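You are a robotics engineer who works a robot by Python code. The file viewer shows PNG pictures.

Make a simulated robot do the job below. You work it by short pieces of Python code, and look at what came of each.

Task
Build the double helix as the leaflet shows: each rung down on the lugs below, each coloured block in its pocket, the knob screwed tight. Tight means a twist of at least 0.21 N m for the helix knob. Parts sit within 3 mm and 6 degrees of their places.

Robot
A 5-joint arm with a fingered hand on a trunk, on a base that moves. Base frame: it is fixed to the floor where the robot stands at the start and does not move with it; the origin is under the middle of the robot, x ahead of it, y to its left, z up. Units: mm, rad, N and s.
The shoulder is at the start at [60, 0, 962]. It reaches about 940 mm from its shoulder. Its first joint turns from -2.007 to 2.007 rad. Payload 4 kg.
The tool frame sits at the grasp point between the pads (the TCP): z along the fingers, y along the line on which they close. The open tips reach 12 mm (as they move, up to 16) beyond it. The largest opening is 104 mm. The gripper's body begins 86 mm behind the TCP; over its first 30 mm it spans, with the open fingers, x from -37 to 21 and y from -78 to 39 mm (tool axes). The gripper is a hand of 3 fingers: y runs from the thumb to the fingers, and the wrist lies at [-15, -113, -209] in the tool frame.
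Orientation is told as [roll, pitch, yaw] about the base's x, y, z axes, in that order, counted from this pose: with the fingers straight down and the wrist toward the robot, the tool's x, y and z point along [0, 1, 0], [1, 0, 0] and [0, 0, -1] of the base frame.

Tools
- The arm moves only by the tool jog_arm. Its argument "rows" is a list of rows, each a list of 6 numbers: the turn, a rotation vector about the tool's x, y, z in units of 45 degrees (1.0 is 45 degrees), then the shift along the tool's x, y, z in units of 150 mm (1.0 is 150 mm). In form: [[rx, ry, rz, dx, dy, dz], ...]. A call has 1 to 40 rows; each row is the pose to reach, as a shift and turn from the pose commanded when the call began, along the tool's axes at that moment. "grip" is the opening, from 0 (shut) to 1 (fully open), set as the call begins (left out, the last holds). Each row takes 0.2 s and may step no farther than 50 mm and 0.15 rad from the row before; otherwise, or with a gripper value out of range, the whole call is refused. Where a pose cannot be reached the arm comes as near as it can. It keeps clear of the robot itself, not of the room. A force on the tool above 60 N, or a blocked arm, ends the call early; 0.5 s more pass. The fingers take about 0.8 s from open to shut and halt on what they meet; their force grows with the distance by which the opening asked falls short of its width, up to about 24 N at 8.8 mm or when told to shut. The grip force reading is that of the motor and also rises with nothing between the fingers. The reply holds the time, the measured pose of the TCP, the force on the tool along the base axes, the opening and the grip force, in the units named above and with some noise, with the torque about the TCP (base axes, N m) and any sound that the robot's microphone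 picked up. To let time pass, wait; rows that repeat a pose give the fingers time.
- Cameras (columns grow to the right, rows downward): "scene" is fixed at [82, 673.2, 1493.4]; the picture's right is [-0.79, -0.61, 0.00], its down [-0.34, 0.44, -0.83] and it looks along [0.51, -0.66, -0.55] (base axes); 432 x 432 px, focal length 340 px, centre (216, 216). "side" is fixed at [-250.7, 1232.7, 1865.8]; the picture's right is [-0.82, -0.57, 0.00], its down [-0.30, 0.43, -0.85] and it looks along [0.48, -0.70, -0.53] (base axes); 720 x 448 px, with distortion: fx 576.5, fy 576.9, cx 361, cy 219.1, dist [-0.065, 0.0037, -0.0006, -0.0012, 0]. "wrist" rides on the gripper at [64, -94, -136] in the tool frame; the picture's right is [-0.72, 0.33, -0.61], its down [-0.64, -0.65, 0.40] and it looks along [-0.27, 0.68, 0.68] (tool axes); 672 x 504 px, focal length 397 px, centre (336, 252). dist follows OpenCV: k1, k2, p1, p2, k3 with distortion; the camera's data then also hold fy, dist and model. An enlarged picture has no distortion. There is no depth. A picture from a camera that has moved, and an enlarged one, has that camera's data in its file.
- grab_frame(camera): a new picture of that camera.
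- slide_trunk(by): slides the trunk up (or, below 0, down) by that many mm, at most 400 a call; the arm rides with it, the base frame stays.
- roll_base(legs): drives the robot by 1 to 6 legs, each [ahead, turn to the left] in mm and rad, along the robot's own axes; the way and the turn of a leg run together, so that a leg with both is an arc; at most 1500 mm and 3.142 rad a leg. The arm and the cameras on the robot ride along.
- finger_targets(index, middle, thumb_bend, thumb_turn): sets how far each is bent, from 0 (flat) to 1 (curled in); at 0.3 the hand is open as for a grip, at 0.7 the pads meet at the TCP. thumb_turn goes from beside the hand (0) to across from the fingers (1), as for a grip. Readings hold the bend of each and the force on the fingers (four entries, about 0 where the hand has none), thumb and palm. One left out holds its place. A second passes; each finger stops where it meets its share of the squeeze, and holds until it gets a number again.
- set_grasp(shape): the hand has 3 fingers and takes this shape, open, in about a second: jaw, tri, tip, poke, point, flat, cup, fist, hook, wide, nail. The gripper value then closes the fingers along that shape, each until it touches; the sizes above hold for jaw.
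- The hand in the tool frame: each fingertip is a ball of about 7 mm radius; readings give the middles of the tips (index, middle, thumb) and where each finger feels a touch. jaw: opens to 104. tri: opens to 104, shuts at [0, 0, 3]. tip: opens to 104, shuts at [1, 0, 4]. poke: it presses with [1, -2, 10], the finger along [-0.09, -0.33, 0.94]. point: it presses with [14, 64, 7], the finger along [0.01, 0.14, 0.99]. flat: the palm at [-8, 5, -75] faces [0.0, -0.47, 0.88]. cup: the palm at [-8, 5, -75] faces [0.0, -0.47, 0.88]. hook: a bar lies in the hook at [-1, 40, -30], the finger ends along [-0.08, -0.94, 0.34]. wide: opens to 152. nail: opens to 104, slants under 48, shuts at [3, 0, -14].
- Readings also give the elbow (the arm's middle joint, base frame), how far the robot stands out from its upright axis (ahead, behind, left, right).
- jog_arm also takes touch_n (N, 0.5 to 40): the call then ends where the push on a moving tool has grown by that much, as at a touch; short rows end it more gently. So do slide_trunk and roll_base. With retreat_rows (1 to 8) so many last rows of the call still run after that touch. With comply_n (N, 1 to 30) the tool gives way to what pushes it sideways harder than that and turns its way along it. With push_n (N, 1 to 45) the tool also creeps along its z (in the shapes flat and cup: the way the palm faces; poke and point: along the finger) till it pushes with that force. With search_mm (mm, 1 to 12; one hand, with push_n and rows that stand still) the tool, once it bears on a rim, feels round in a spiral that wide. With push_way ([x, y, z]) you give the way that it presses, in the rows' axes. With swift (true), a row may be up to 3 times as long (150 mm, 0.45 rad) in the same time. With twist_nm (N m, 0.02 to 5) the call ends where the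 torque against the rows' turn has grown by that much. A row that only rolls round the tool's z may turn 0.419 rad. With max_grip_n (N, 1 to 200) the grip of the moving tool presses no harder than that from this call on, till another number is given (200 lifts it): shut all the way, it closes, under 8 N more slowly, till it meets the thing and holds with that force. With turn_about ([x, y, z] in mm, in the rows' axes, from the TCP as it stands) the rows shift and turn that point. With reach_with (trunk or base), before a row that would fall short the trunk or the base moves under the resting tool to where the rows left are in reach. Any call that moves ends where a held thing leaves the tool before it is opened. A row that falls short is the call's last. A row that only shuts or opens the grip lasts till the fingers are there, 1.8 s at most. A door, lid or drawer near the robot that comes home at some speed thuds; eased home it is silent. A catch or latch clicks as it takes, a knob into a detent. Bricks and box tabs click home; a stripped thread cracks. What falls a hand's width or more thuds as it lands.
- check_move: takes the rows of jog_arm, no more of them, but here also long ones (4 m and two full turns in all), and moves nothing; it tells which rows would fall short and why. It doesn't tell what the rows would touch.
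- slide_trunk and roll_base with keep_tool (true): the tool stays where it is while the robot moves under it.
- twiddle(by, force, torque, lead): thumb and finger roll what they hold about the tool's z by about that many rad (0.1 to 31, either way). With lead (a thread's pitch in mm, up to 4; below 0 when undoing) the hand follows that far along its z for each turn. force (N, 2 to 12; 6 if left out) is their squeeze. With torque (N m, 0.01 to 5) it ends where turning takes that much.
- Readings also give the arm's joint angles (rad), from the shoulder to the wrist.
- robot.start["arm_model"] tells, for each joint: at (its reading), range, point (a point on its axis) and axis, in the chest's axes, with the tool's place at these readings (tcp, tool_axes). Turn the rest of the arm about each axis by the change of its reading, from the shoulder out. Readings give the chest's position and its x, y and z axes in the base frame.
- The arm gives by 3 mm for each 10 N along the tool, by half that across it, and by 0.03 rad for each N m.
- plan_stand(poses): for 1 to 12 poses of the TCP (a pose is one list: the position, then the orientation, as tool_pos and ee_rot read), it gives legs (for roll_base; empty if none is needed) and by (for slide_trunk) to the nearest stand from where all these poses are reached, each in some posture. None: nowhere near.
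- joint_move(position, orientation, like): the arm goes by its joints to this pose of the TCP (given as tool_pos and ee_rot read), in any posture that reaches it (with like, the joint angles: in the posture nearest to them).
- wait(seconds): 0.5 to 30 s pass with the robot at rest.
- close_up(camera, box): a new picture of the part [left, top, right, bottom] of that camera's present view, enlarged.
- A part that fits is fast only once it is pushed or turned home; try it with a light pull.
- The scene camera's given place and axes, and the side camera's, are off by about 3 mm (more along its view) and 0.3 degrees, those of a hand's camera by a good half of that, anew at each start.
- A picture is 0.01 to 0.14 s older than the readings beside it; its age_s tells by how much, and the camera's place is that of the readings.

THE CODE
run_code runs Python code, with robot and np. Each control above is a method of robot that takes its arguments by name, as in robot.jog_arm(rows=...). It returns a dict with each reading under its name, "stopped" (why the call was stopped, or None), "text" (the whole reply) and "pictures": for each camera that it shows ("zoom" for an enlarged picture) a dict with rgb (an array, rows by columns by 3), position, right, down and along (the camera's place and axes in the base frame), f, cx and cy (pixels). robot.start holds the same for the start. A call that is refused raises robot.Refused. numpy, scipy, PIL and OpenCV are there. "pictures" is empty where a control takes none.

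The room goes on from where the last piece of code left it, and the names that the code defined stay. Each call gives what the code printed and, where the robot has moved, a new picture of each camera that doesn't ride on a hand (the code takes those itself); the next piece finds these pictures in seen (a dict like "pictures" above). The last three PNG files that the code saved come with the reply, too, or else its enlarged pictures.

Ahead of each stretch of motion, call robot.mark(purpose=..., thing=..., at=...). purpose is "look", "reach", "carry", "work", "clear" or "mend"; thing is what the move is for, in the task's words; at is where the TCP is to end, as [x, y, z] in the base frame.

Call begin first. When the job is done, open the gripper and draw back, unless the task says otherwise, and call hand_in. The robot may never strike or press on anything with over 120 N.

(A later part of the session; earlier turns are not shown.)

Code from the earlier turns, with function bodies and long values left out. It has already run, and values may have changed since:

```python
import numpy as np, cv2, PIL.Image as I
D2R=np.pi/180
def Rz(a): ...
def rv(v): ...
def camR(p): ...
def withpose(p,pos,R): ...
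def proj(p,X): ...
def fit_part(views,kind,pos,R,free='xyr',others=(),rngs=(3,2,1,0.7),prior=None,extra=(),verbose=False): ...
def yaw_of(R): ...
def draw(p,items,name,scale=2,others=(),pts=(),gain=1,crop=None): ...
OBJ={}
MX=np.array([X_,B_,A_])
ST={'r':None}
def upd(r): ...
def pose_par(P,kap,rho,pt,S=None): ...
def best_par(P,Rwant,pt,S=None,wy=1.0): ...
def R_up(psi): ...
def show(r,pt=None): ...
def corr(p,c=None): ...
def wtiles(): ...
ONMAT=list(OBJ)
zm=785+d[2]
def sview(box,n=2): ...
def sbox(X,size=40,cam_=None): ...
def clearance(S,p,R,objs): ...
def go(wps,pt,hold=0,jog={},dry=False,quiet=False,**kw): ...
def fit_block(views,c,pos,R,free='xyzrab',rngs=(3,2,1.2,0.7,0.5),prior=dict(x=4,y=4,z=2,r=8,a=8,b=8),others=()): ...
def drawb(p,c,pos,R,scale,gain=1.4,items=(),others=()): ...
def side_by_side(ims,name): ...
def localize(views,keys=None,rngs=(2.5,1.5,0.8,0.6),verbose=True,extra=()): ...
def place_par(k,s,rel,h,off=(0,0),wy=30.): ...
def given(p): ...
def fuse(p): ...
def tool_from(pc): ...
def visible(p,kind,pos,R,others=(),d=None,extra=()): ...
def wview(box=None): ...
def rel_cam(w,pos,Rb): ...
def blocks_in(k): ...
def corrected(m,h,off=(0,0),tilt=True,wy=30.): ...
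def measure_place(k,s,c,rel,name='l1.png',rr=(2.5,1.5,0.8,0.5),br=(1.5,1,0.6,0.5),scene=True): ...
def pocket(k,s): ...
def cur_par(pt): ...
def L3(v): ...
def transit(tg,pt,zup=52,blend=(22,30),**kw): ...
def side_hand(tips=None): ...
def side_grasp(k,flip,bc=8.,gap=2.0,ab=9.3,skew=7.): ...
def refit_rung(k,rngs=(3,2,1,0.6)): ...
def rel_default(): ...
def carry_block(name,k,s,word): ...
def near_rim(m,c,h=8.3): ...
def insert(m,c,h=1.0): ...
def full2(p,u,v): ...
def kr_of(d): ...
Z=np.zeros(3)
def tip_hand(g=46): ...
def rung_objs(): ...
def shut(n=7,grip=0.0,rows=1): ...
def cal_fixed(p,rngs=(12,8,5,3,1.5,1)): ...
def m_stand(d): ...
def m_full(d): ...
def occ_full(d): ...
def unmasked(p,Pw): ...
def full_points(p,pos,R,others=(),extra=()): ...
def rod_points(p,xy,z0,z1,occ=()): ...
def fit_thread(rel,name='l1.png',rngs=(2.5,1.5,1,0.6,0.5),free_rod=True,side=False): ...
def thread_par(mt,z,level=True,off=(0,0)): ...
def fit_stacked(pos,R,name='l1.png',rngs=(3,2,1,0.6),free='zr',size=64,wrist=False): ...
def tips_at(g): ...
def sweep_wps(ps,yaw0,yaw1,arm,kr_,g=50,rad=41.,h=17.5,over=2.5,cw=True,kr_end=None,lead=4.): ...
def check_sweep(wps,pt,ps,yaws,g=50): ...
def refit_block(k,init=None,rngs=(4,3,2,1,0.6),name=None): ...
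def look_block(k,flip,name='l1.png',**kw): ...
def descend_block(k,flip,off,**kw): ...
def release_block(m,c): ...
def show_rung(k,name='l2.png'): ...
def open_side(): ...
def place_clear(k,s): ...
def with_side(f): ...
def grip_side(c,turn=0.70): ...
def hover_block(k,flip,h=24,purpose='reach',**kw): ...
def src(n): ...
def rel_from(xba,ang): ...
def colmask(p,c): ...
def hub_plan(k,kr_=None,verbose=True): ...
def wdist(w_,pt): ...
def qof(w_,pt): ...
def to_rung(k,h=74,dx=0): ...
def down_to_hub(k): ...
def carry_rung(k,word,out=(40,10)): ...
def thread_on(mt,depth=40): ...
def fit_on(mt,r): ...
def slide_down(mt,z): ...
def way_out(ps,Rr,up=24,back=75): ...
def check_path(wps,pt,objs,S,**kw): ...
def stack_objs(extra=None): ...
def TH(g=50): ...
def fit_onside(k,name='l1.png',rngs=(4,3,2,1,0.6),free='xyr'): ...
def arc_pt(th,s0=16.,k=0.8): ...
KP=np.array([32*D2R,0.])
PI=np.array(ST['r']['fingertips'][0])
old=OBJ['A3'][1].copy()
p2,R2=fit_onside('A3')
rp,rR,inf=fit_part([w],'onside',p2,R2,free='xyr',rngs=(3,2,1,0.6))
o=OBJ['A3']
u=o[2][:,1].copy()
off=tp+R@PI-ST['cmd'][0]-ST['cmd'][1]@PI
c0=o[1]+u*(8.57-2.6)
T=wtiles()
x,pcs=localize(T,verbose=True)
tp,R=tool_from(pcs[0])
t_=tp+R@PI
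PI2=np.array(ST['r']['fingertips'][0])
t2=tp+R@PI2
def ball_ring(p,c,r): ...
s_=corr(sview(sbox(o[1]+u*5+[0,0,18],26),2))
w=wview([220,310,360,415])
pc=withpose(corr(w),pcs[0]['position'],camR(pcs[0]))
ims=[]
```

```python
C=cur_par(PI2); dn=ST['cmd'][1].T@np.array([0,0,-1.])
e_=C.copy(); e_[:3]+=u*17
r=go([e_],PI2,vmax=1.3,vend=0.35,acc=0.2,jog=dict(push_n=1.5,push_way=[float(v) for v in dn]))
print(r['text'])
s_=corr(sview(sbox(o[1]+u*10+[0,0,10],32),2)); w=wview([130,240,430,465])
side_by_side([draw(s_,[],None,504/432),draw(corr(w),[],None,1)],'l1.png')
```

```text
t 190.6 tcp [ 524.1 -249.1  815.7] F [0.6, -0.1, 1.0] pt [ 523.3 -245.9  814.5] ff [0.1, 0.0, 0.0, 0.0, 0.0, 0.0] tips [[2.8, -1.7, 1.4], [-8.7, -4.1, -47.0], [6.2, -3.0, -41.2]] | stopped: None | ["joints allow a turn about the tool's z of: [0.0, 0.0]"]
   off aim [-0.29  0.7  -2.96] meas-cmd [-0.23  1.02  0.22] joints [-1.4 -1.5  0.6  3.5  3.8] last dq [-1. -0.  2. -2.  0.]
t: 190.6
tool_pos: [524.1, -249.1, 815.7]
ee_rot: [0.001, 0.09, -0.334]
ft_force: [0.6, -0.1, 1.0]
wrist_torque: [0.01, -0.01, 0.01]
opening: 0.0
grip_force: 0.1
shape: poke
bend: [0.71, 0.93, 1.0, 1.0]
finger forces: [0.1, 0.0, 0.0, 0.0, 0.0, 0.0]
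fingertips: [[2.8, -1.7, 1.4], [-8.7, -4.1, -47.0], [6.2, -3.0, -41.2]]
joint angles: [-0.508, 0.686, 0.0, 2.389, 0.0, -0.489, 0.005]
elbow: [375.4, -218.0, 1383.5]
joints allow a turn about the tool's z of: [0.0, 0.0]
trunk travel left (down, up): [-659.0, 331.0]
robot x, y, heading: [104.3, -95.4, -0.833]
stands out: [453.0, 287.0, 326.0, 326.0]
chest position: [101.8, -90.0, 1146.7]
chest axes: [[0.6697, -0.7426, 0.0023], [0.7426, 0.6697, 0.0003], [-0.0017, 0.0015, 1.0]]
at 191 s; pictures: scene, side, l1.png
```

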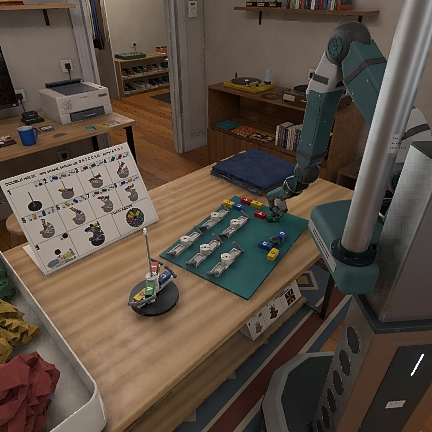

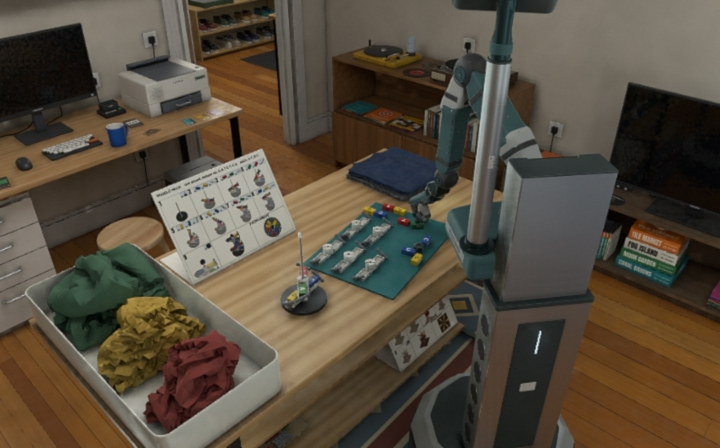

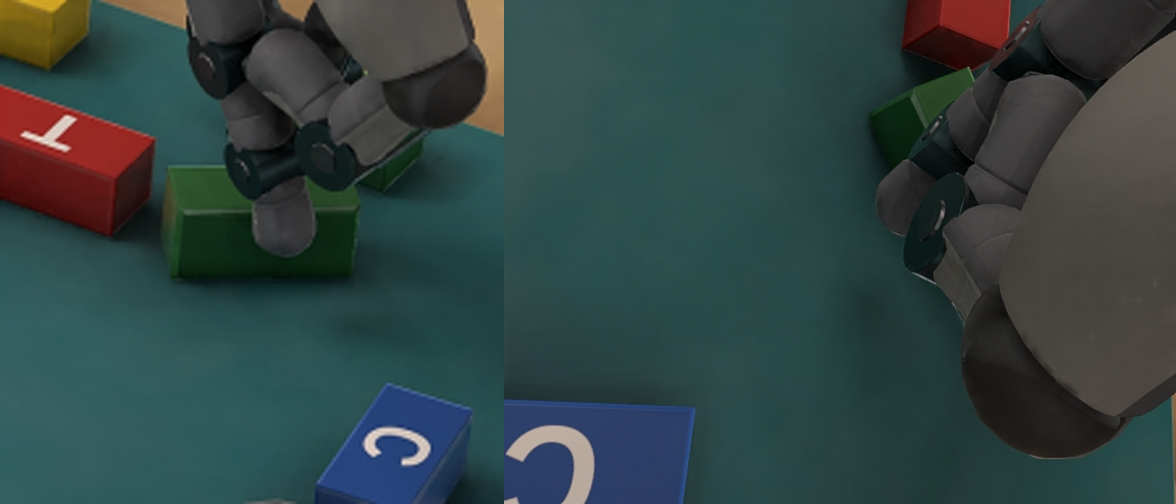

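```python
p2,R2=fit_onside('A3',name='l2.png')
T=wtiles(); x,pcs=localize(T,verbose=True); tp,R=tool_from(pcs[0]); cur_par(Z)
t2=tp+R@PI2; off=t2-ST['cmd'][0]-ST['cmd'][1]@PI2; print('true-cmd',off.round(2)); print('tip along u %.1f height %.1f'%((t2-p2)@u,t2[2]-zm))
s_=corr(sview(sbox(t2,22),2)); z=corr(robot.close_up(camera='side',box=[400,200,440,235])['pictures']['zoom']|{'cam':'side'}) if False else None
im=draw(s_,[['onside',p2,R2]],None,2,gain=1.5)
for uu,vv in proj(s_,ball_ring(s_,t2,7.2))*2: cv2.circle(im,(int(uu*16),int(vv*16)),24,(255,255,0),-1,cv2.LINE_AA,4)
I.fromarray(im).save('l1.png')
```

```text
[ 539.  -265.5  787.7] 37.56944155432989 {'n': [80], 'med': 0.098, 'inl': 0.8, 'dx': [0.9, -1.3, -1.8]}
true - read [-0.56 -0.45  0.42  0.07 -0.12 -0.16] n 399 med 0.112
true-cmd [0.05 0.72 0.78]
tip along u 24.7 height 27.3
at 191 s; pictures: l2.png, l1.png
```

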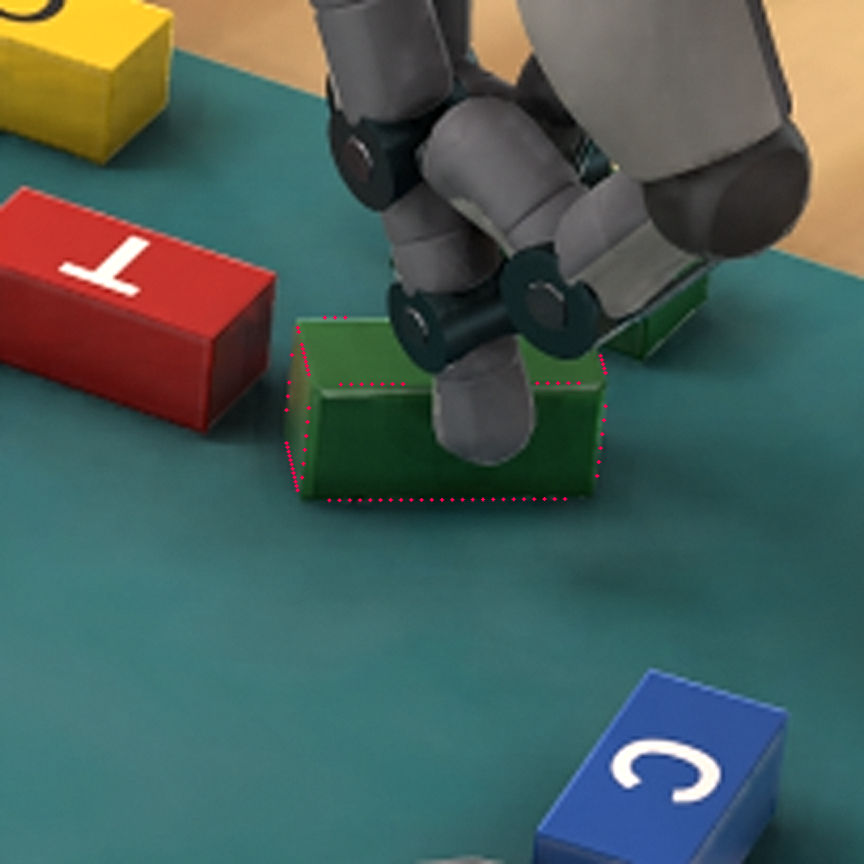

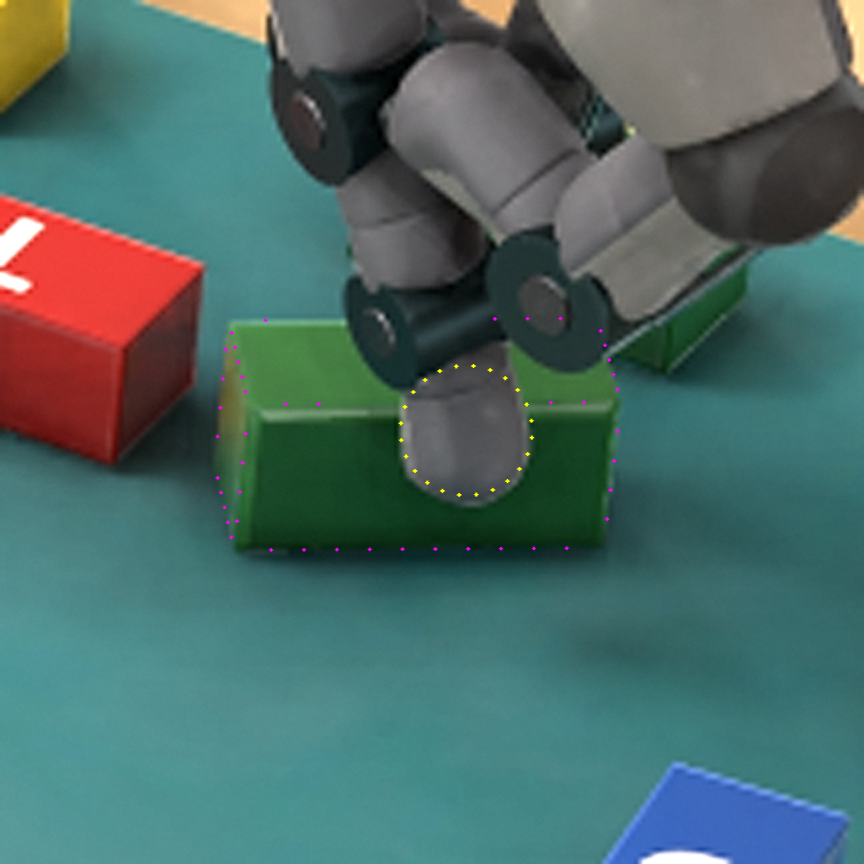

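```python
OBJ['A3'][1]=np.array([538.7,-265.2,zm]); OBJ['A3'][2]=Rz(37.6*D2R); o=OBJ['A3']; u=o[2][:,1].copy()
c0=o[1]+u*(8.57-3.6); C=cur_par(PI2)
r=go([np.r_[C[:3]-u*6+[0,0,5],KP],np.r_[c0+[0,0,32.5]-off,KP],np.r_[c0+[0,0,28.8]-off,KP]],PI2,blend=[4,3],vmax=8,vend=1.2,acc=2)
dn=ST['cmd'][1].T@np.array([0,0,-1.])
r=upd(robot.jog_arm(rows=[[0]*6]*6,push_n=2.5,push_way=[float(v) for v in dn])); show(r)
def tip_state():
    T=wtiles(); x,pcs=localize(T); tp,R=tool_from(pcs[0]); t2=tp+R@np.array(ST['r']['fingertips'][0]); print('tip along u %.1f height %.1f'%((t2-o[1])@u,t2[2]-zm))
    s_=corr(sview(sbox(o[1]+u*8+[0,0,14],28),2)); w=wview([160,270,400,450])
    side_by_side([draw(s_,[o],None,1.4,gain=1.3),draw(corr(w),[],None,1.2,gain=1.3)],'l1.png')
tip_state()
```

```text
t 192.3 tcp [ 534.7 -264.3  818. ] F [-0.1, -0.5, 2.5] pt [ 534.  -261.   816.7] ff [3.1, 0.0, 0.0, 0.0, 0.1, 0.1] tips [[2.2, -1.9, 2.4], [-8.7, -4.1, -47.0], [6.2, -3.0, -41.2]] | stopped: None | ['touch: [[5.6, 1.3, 10.1], -, -]', "joints allow a turn about the tool's z of: [0.0, 0.0]"]
   off aim [-1.66  0.93  1.05] meas-cmd [-1.54  0.78  0.62] joints [-1.3 -2.9  7.7 -8.1 -4.4] last dq [ 2. 13. -8. -5. -0.]
t 194.2 tcp [ 536.9 -263.1  818.1] F [-0.38, 0.5, 3.51] ff [4.3, 0.0, 0.0, 0.0, 0.1, 0.0] tips [[1.8, 0.8, 2.3], [-8.7, -4.1, -47.0], [6.2, -3.0, -41.2]] | stopped: None | ['touch: [[4.6, 5.2, 10.1], -, -]', "joints allow a turn about the tool's z of: [0.0, 0.0]"]
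true - read [-1.46 -0.93  0.64  0.27  0.05 -0.16] n 400 med 0.121
tip along u 3.0 height 29.5
at 194 s; pictures: scene, side, l1.png
```

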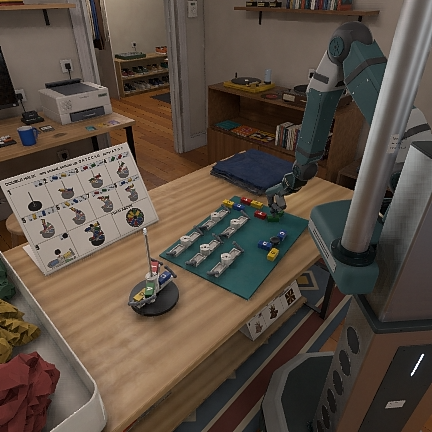

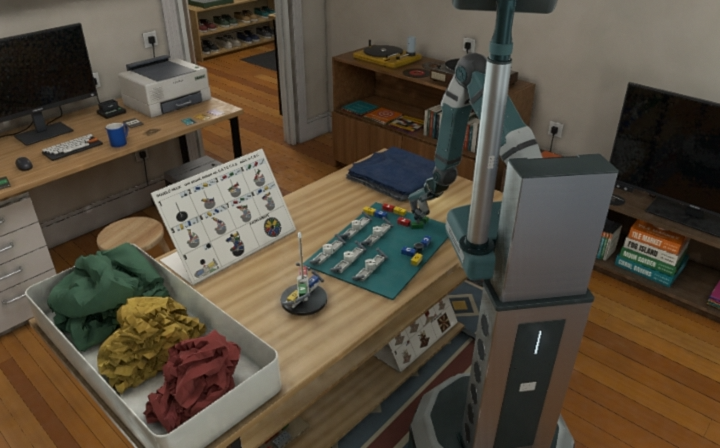

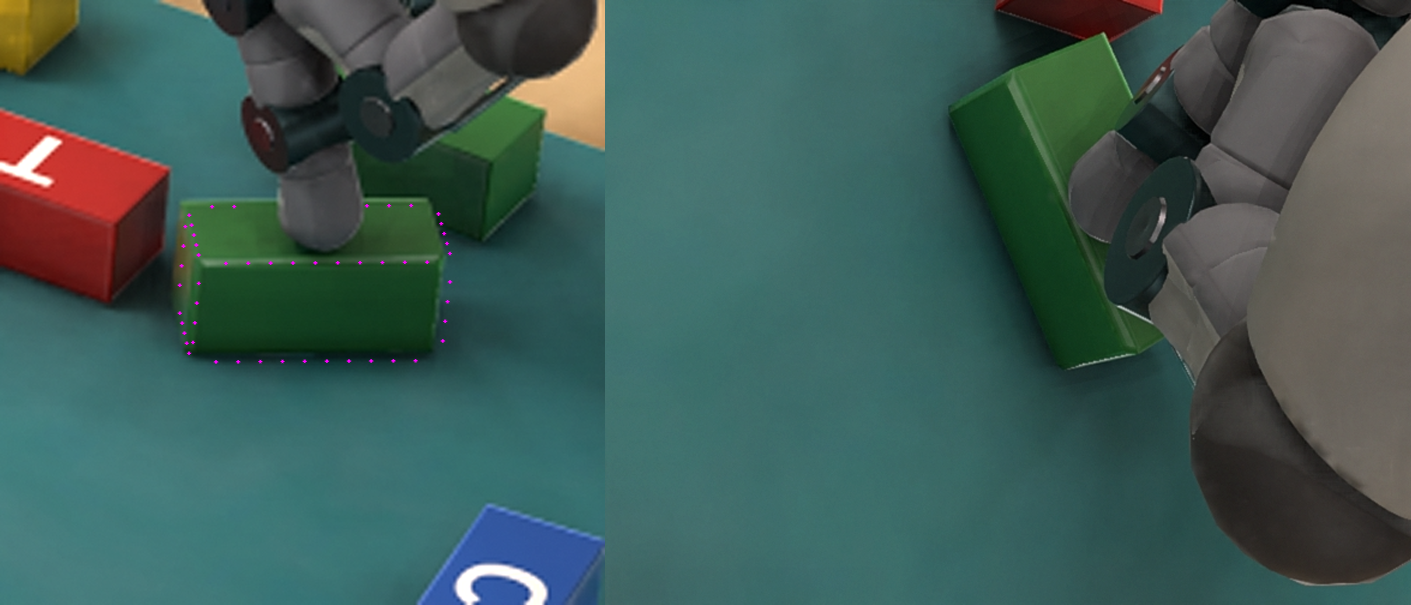

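```python
p2,R2=fit_onside('A3',name='l2.png'); OBJ['A3'][1],OBJ['A3'][2]=p2+u*0.4,R2; o=OBJ['A3']; u=o[2][:,1].copy()
T=wtiles(); x,pcs=localize(T); tp,R=tool_from(pcs[0]); print(ST['r']['touch'])
ct=tp+R@np.array(ST['r']['touch'][0]); print('contact along u %.1f along the block %.1f height %.1f'%((ct-o[1])@u,(ct-o[1])@o[2][:,0],ct[2]-zm))
```

```text
[ 539.4 -264.7  787.7] 36.795158725769724 {'n': [83], 'med': 0.145, 'inl': 0.69, 'dx': [0.7, 0.5, -0.8]}
true - read [-1.38 -0.92  0.66  0.23  0.06 -0.16] n 396 med 0.117
[[4.6, 5.2, 10.1], None, None]
contact along u 1.0 along the block 3.5 height 21.4
at 194 s; pictures: l2.png
```

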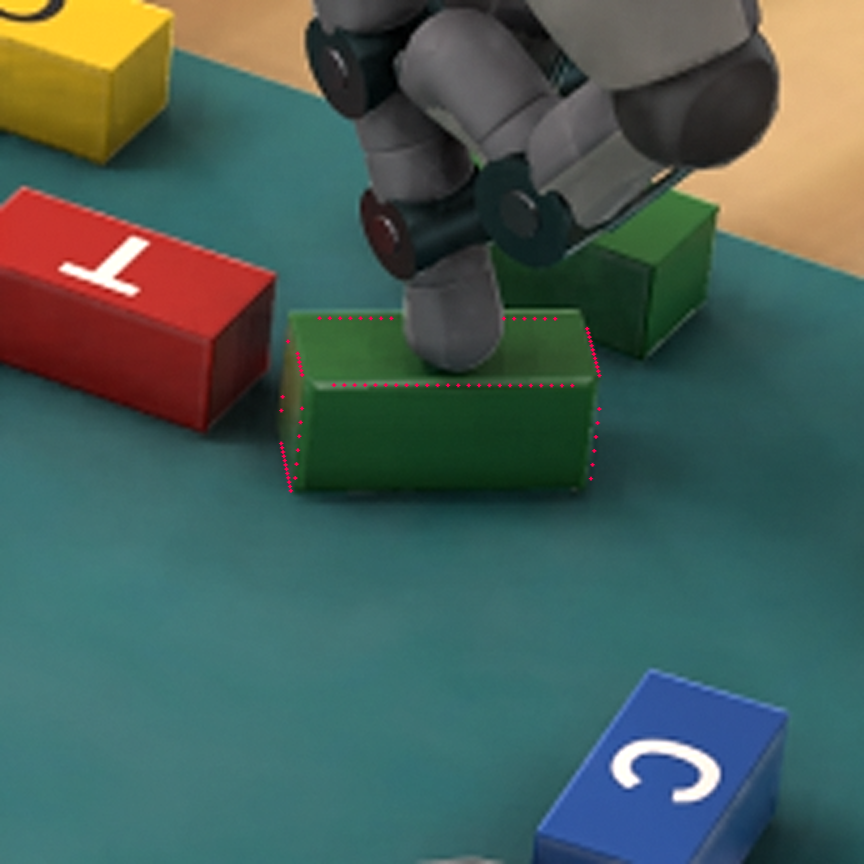

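```python
OBJ['A3'][1]=np.array([539.9,-265.4,zm]); OBJ['A3'][2]=Rz(37.2*D2R); o=OBJ['A3']; u=o[2][:,1].copy()
PT=MX.T@np.array([49.,10.9,-6.8])     # thumb tip in the open side pinch
Rw=R_up(yaw_of(o[2])*D2R)
hv,err=best_par(o[1]+u*5.5+[0,0,47],Rw,PT); print(hv,err)
C=cur_par(PT); a=C.copy(); a[2]+=22
r=go([a,hv],PT,blend=10,vmax=30,acc=8)
r=upd(robot.finger_targets(index=0.745,middle=0.76,thumb_bend=0.77,thumb_turn=0.55)); show(r); print(r['bend'])
```

```text
[ 5.36574705e+02 -2.61019085e+02  8.34674642e+02  1.75625601e-14
 -9.94454937e-01] [-3.40723786e-13 -9.48236852e-13  9.76083693e-12]
t 197.4 tcp [ 557.5 -307.3  827.2] F [0.2, -0.9, 0.6] pt [ 536.4 -261.7  833.9] ff [0.1, 0.0, 0.1, 0.0, 0.1, 0.1] tips [[1.8, 0.8, 2.3], [-8.7, -4.1, -47.0], [6.2, -3.0, -41.2]] | stopped: None | ["joints allow a turn about the tool's z of: [0.0, 0.0]"]
   off aim [-0.16 -0.72 -0.74] meas-cmd [-0.17 -0.86 -0.72] joints [ 1.4  1.3  0.1 -2.7 -4.2] last dq [ -3.  24. -38.  52. -66.]
t 198.7 tcp [ 557.8 -307.1  827.3] F [0.08, -0.14, -0.07] ff [0.1, 0.0, 0.0, 0.0, 0.0, 0.1] tips [[6.8, 5.6, 12.2], [-8.6, 12.6, -29.4], [26.1, 23.0, -7.9]] | stopped: None | []
[0.63, 0.85, 0.85, 0.8]
at 199 s; pictures: scene, side
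```

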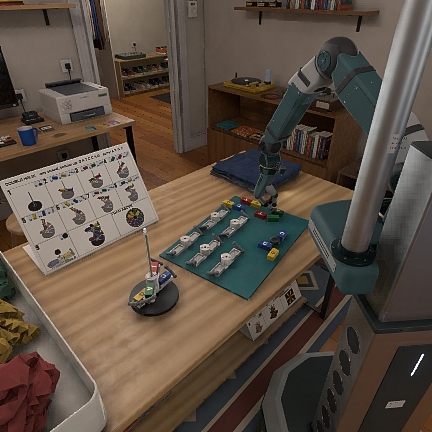

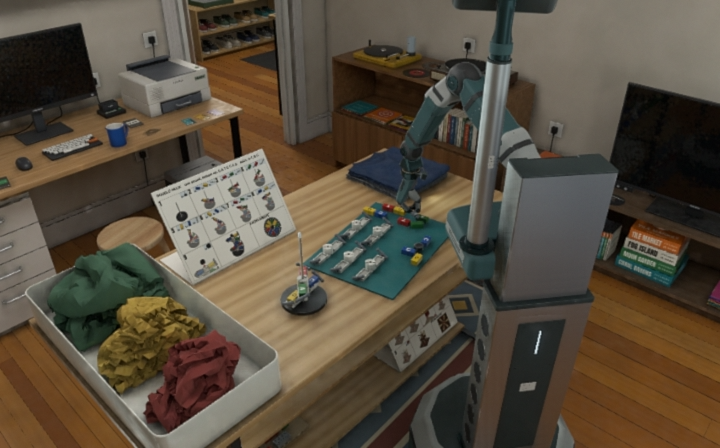

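```python
r=upd(robot.wait(seconds=1.5)); show(r); print(r['bend'])
T=wtiles(); x,pcs=localize(T,verbose=True); tp,R=tool_from(pcs[0]); cur_par(Z)
PT=np.array(r['fingertips'][2]); off=tp+R@PT-ST['cmd'][0]-ST['cmd'][1]@PT; print('true-cmd',off.round(2))
w=wview(); pc=withpose(corr(w),pcs[0]['position'],camR(pcs[0])); side_by_side([draw(pc,[OBJ[j] for j in ONMAT],None,1.5)],'l1.png')
p2,R2=fit_onside('A3',name='l2.png')
```

```text
t 200.2 tcp [ 557.7 -307.1  827.2] F [-0.02, 0.19, 0.06] ff [0.0, 0.0, 0.1, 0.1, 0.1, 0.0] tips [[5.5, -0.7, -3.4], [-9.9, 1.8, -9.2], [38.5, 7.4, -3.9]] | stopped: None | []
[0.74, 0.76, 0.76, 0.73]
true - read [-0.76  0.71 -0.65  0.01 -0.22 -0.16] n 180 med 0.068
true-cmd [-0.11  0.56 -0.94]
[ 542.1 -267.2  787.7] 37.83517831898266 {'n': [109], 'med': 0.101, 'inl': 0.84, 'dx': [2.2, -1.8, 0.6]}
at 200 s; pictures: scene, side, l1.png, l2.png
```

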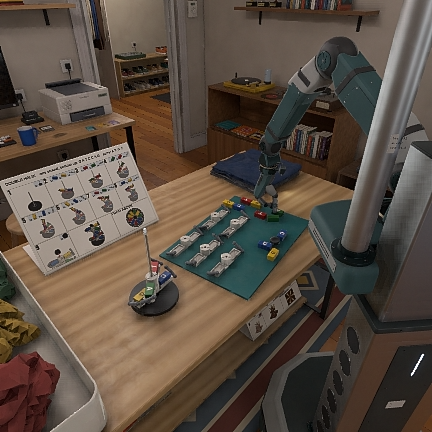

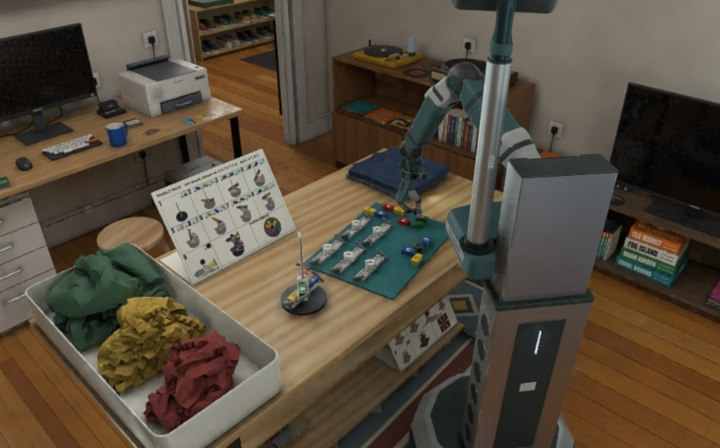

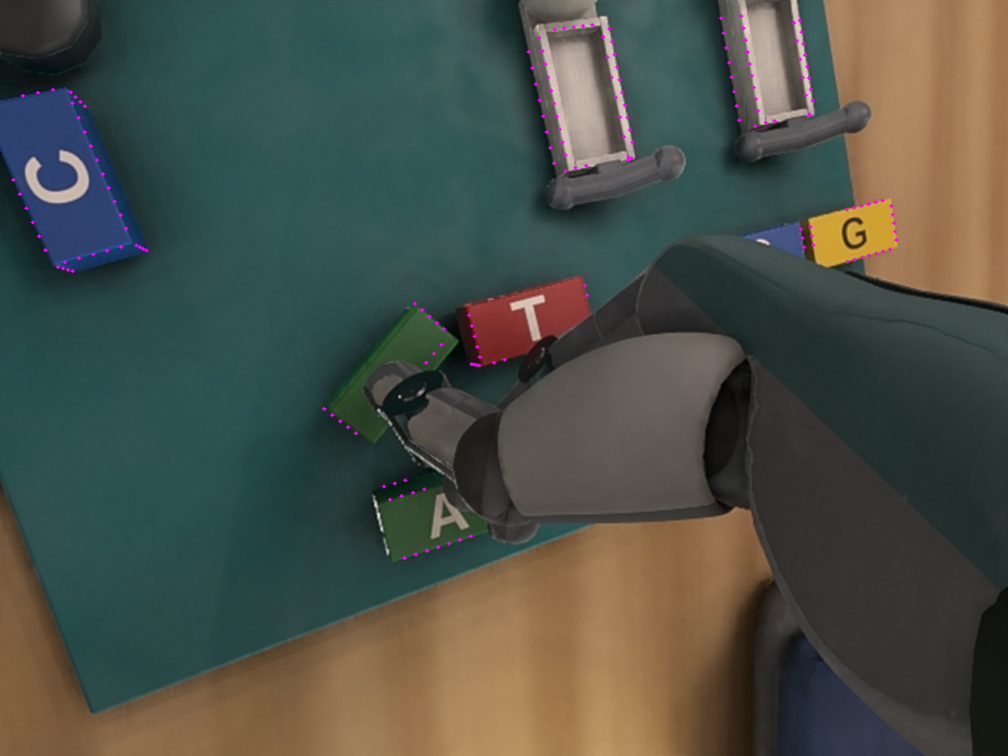

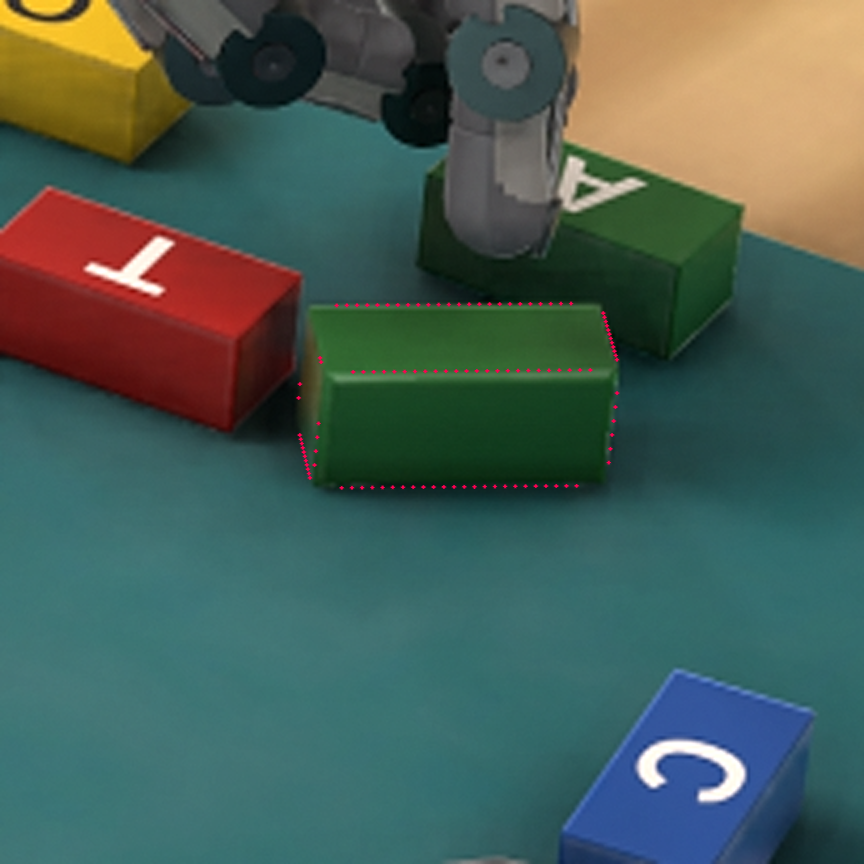

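```python
r=upd(robot.finger_targets(thumb_turn=0.55)); show(r); print(r['bend'])
```

```text
t 201.4 tcp [ 557.7 -307.1  827.2] F [-0.04, -0.13, -0.02] ff [0.0, 0.0, 0.0, 0.0, 0.0, 0.1] tips [[5.5, -0.7, -3.4], [-9.9, 1.8, -9.2], [48.7, 11.7, -6.4]] | stopped: None | []
[0.74, 0.76, 0.76, 0.63]
at 201 s; pictures: scene, side
```

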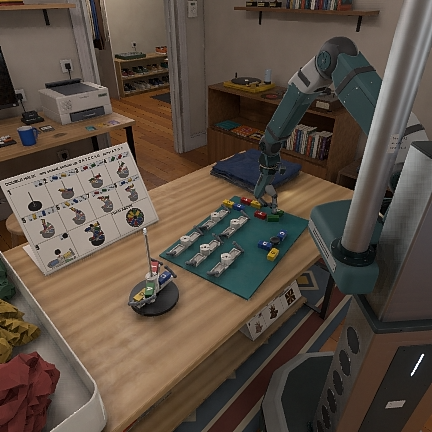

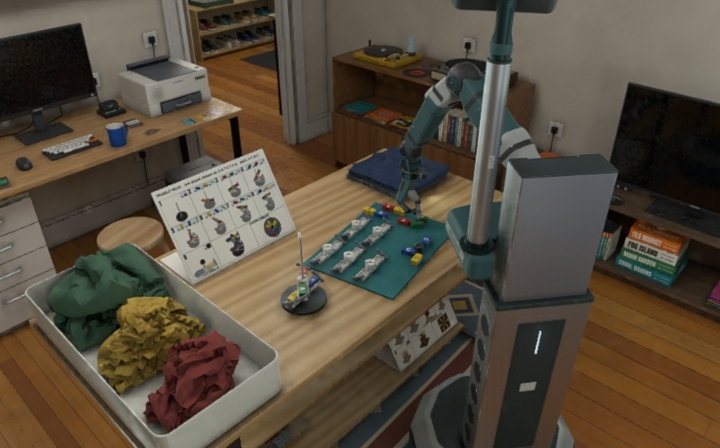

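```python
OBJ['A3'][1]=np.array([541.9,-266.9,zm]); OBJ['A3'][2]=Rz(37.8*D2R); o=OBJ['A3']; u=o[2][:,1].copy()
PT=np.array(r['fingertips'][2]); Rw=R_up(yaw_of(o[2])*D2R)
t_,_=best_par(o[1]+u*5.6+[0,0,27.0]-off*[0.8,0.8,0.5],Rw,PT); via=t_.copy(); via[2]+=10
p,R,_=pose_par(t_[:3],t_[3],t_[4],PT); print(clearance(side_hand()[:-12],p,R,rung_objs()))
p,R,_=pose_par(t_[:3]+u*20-[0,0,4],t_[3],t_[4],PT); d=rung_objs(); d.pop('A3'); print(clearance(side_hand(),p,R,d))
r=go([via,t_],PT,blend=4,vmax=6,vend=0.8,acc=1,hold=2)
def tip_state(i=2):
    T=wtiles(); x,pcs=localize(T); tp,R=tool_from(pcs[0]); t2=tp+R@np.array(ST['r']['fingertips'][i]); print('tip along u %.1f height %.1f'%((t2-o[1])@u,t2[2]-zm))
    tc=ST['r'].get('touch')
    if tc and tc[i] is not None:
        ct=tp+R@np.array(tc[i]); print('contact along u %.1f, along block %.1f, height %.1f; from the tip centre'%((ct-o[1])@u,(ct-o[1])@o[2][:,0],ct[2]-zm),(o[2].T@(ct-t2)).round(1))
    s_=corr(sview(sbox(o[1]+u*8+[0,0,14],28),2)); w=wview([160,200,400,380])
    side_by_side([draw(s_,[o],None,1.4,gain=1.3),draw(corr(w),[],None,1.2,gain=1.3)],'l1.png')
tip_state()
```

```text
{'A2': (0.3, 0), 'T3': (9.6, 11), 'A3': (21.3, 7)}
{'T3': (2.5, 9), 'A2': (4.7, 20), 'G1': (38.4, 31)}
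t 204.1 tcp [ 560.1 -308.8  810.7] F [-0.24, 0.68, 2.23] pt [ 539.4 -263.1  816.9] ff [3.8, 0.1, 0.1, 0.1, 0.1, 0.0] tips [[5.6, -1.6, -4.1], [-10.5, 0.7, -8.0], [48.8, 11.5, -6.9]] | stopped: None | ['touch: [[1.0, 2.3, 2.6], -, -]', "joints allow a turn about the tool's z of: [0.0, 0.0]"]
   off aim [ 0.89 -0.22  1.8 ] meas-cmd [-0.01 -0.71  1.6 ] joints [ 1.3 -5.6  3.9 -2.  -2.2] last dq [-0.  6. -2. -4.  0.]
true - read [-0.7  -0.53 -1.18 -0.03 -0.12 -0.26] n 185 med 0.07
tip along u 5.3 height 28.0
at 205 s; pictures: scene, side, l1.png
```

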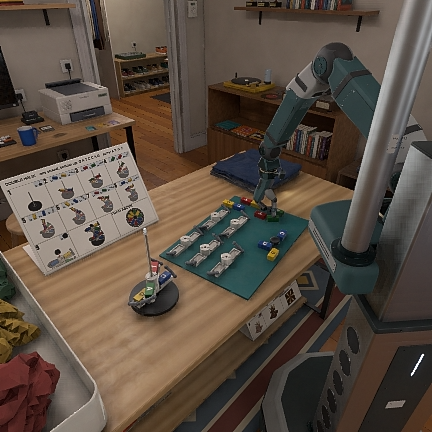

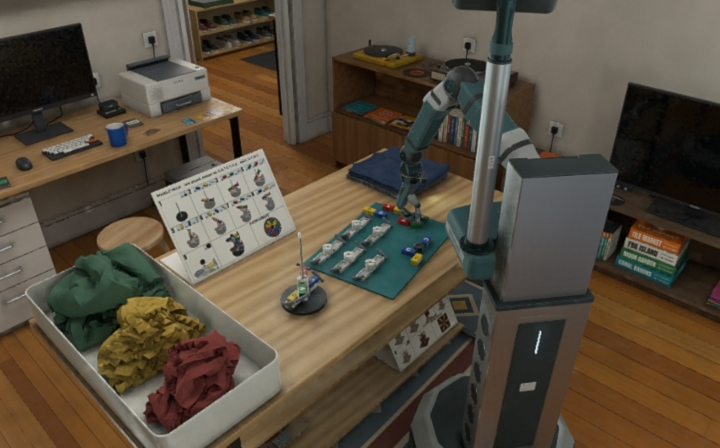

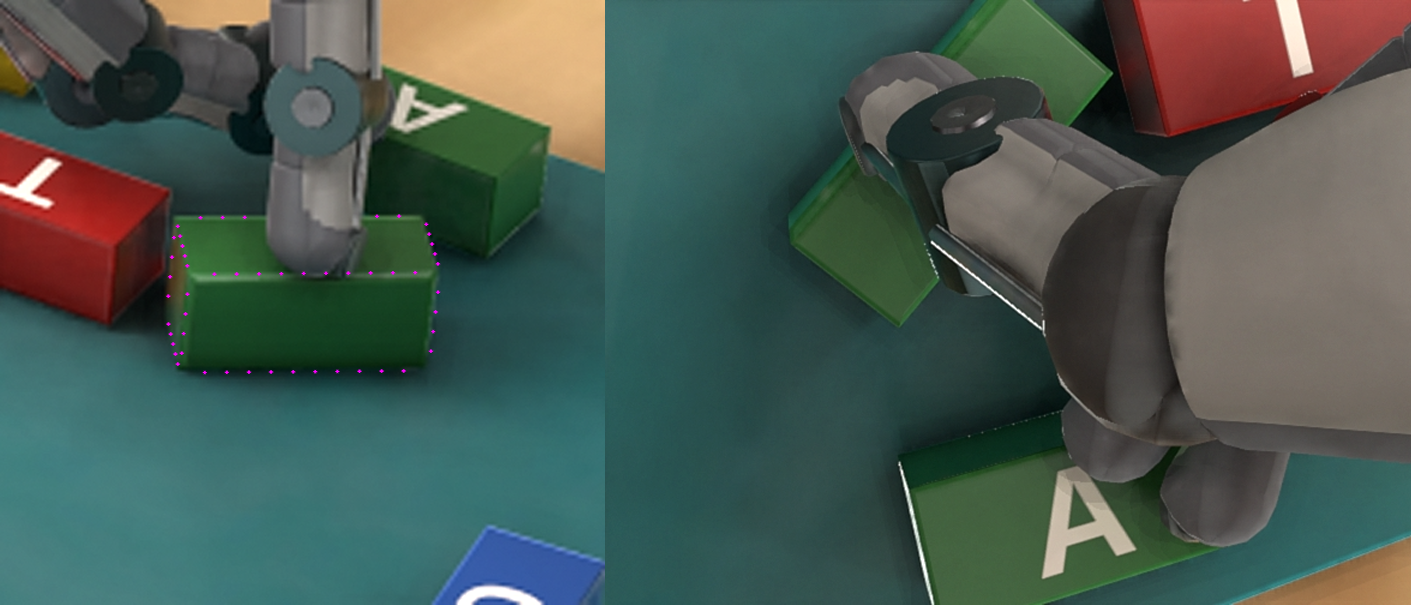

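```python
C=cur_par(PT); t_=C.copy(); t_[3]+=8*D2R; t_[2]-=0.2
for dd,dz in ((0,0),(10,-1),(20,-4)):
    p,R,_=pose_par(t_[:3]+u*dd+[0,0,dz],t_[3],t_[4],PT); d=rung_objs(); d.pop('A3'); print(clearance(side_hand(),p,R,d))
via=(C+t_)/2; via[2]+=1.2
r=go([via,t_],PT,blend=5,vmax=8,vend=1.5,acc=2,hold=2)
tip_state()
```

```text
{'A2': (5.0, 0), 'T3': (15.3, 10), 'G1': (29.1, 31)}
{'A2': (7.7, 0), 'T3': (10.9, 8), 'G1': (35.9, 31)}
{'T3': (8.5, 8), 'A2': (8.5, 20), 'G1': (42.9, 31)}
t 206.7 tcp [ 559.3 -308.4  814.3] F [-0.09, -0.16, 0.05] pt [ 538.2 -262.5  815.9] ff [0.1, 0.0, 0.0, 0.0, 0.3, 0.0] tips [[5.6, -1.6, -4.1], [-10.5, 0.7, -8.0], [48.8, 11.5, -6.9]] | stopped: None | ["joints allow a turn about the tool's z of: [0.0, 0.0]"]
   off aim [-1.21 -0.1   0.74] meas-cmd [-0.87  0.24  0.63] joints [ 0.4 -2.1  1.9  2.4  1.3] last dq [ -0. -27.  58. -94.   0.]
true - read [-0.04  1.18 -0.17  0.13 -0.14 -0.21] n 167 med 0.066
tip along u 6.7 height 28.2
at 207 s; pictures: scene, side, l1.png
```

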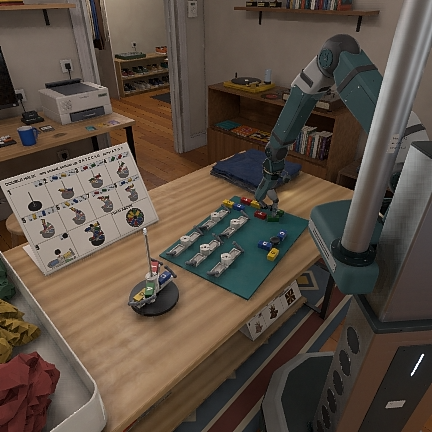

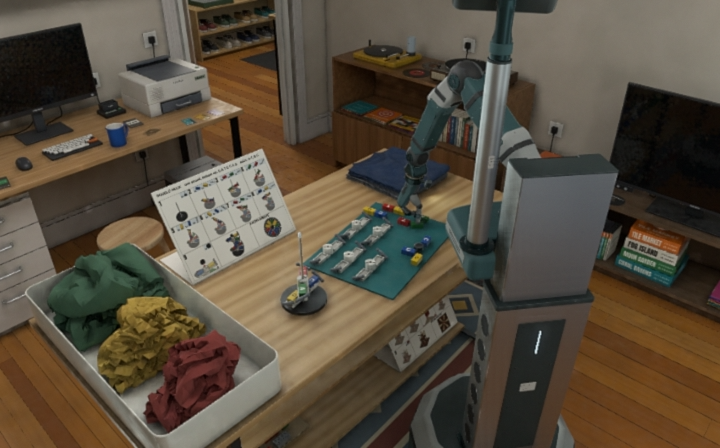

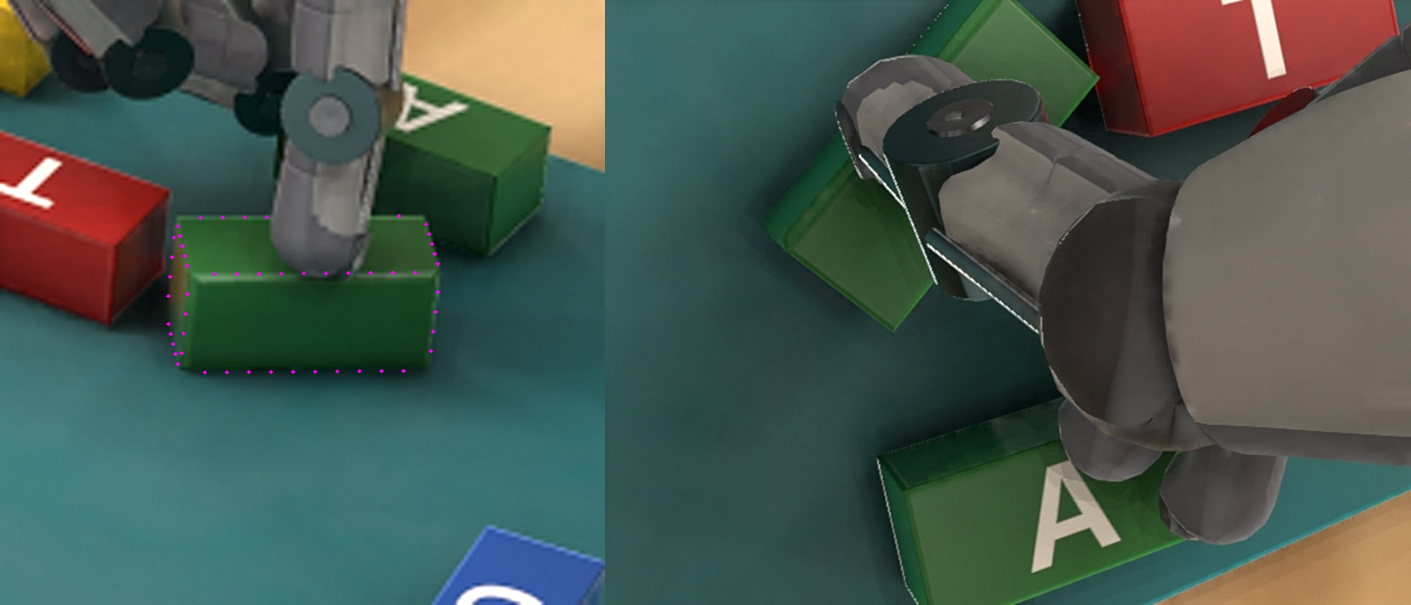

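```python
C=cur_par(PT); b0=C.copy()
def P_(du,dz): w_=b0.copy(); w_[:3]+=u*du+[0,0,dz]; return w_
wps=[P_(0.2,-1.7),P_(3.5,-1.8),P_(7,-2.3),P_(10.4,-3.2),P_(13.6,-4.6),P_(16.8,-6.3),P_(19.5,-7.2),P_(27,-3),P_(30,6)]
r=go(wps,PT,blend=[0.6,1,1,1,1,1,1.5,3],vmax=2.2,vend=0.8,acc=0.5,jog=dict(touch_n=9))
s_=corr(sview(sbox(o[1]+u*14+[0,0,10],34),2)); w=wview([160,200,400,380])
side_by_side([draw(s_,[],None,1.4,gain=1.3),draw(corr(w),[],None,1.2,gain=1.3)],'l1.png')
```

```text
t 211.3 tcp [ 542.9 -284.3  820.3] F [0.1, -0.2, 1.1] pt [ 519.9 -239.3  821.7] ff [0.0, 0.0, 0.0, 0.0, 0.0, 0.1] tips [[5.6, -1.6, -4.1], [-10.5, 0.7, -8.0], [48.6, 11.3, -6.2]] | stopped: None | ["joints allow a turn about the tool's z of: [0.0, 0.0]"]
   off aim [-0.81 -0.29  0.41] meas-cmd [-0.84 -0.5   0.56] joints [ 1.7 -4.2  6.5 -6.5 -1.3] last dq [-1. -6.  3.  3. -0.]
at 211 s; pictures: scene, side, l1.png
```

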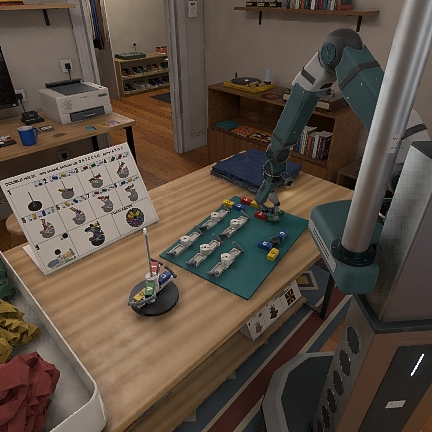

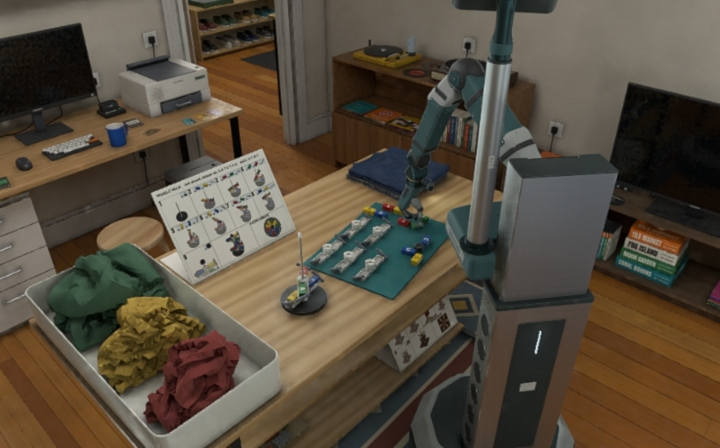

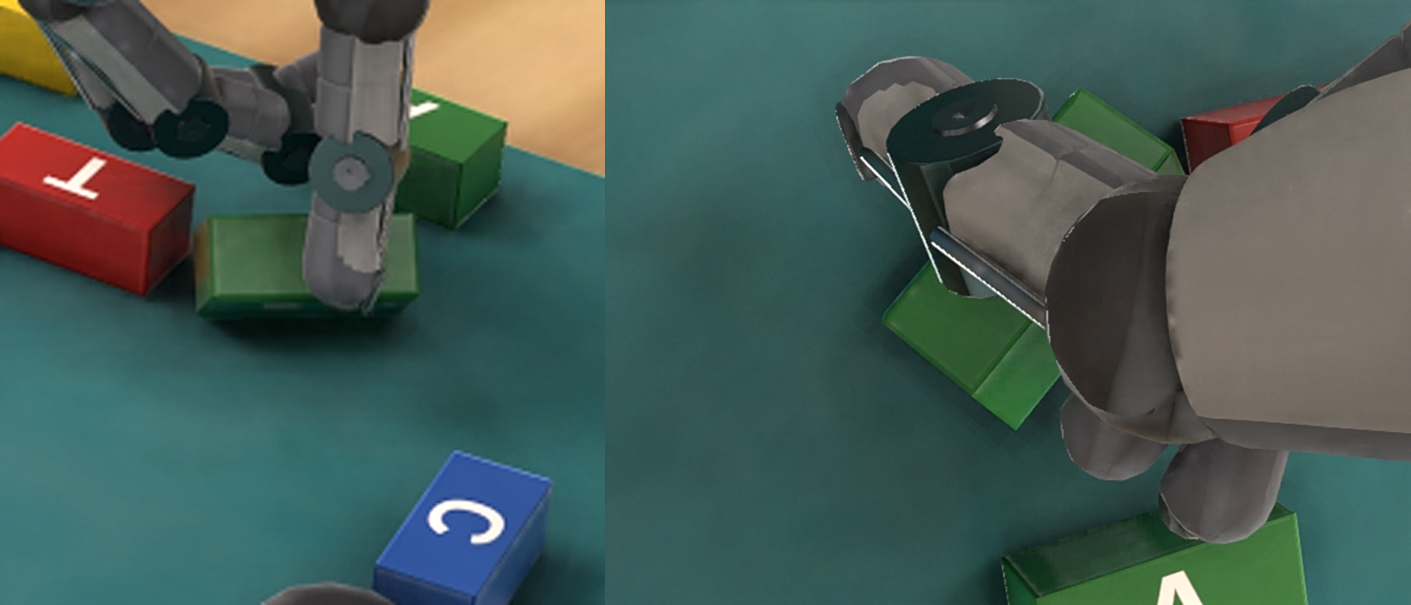

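```python
T=wtiles(); x,pcs=localize(T); tp,R=tool_from(pcs[0]); cur_par(Z)
PI=np.array(ST['r']['fingertips'][0]); off=tp+R@PI-ST['cmd'][0]-ST['cmd'][1]@PI; ti=tp+R@PI
s_=corr(sview(sbox(o[1]+u*8+[0,0,10],34),2)); w=wview([160,200,400,380]); pc=withpose(corr(w),pcs[0]['position'],camR(pcs[0]))
best=None
for du in (0,3,6,9):
    Rb=o[2]@rv([45*D2R,0,0]); pos=o[1]+u*du+Rb@np.array([0,10.0,0])-[0,0,0.9]
    pos,Rb,inf=fit_block([s_,pc],'A',pos,Rb,free='xyr',rngs=(3,2,1,0.6),prior=dict(x=20,y=20,r=20)); print(du,pos.round(1),inf)
    sc=sum(inf['n'])*inf['inl']
    if best is None or sc>best[0]: best=(sc,pos,Rb)
_,pos,Rb=best; top=pos+Rb@np.array([0,10.,17.1]); print('top edge u %.1f h %.1f'%((top-o[1])@u,top[2]-zm),'index u %.1f along %.1f h %.1f'%((ti-o[1])@u,(ti-pos)@o[2][:,0],ti[2]-zm))
side_by_side([drawb(s_,'A',pos,Rb,1.4),drawb(pc,'A',pos,Rb,1.2)],'l1.png')
```

```text
true - read [-0.    0.26  0.65  0.02 -0.15 -0.1 ] n 192 med 0.084
0 [ 535.5 -258.2  793.8] {'n': [38, 42], 'med': 0.075, 'inl': 0.7, 'dx': [-2.0, 3.2, 0.9]}
3 [ 535.5 -258.2  793.8] {'n': [37, 42], 'med': 0.072, 'inl': 0.71, 'dx': [-0.1, 0.8, 0.9]}
6 [ 535.5 -258.2  793.8] {'n': [36, 42], 'med': 0.076, 'inl': 0.72, 'dx': [1.7, -1.6, 0.9]}
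9 [ 535.5 -258.2  793.8] {'n': [36, 42], 'med': 0.078, 'inl': 0.72, 'dx': [3.5, -3.9, 0.9]}
top edge u 5.8 h 25.3 index u -7.9 along -12.2 h 35.4
at 211 s; pictures: l1.png
```

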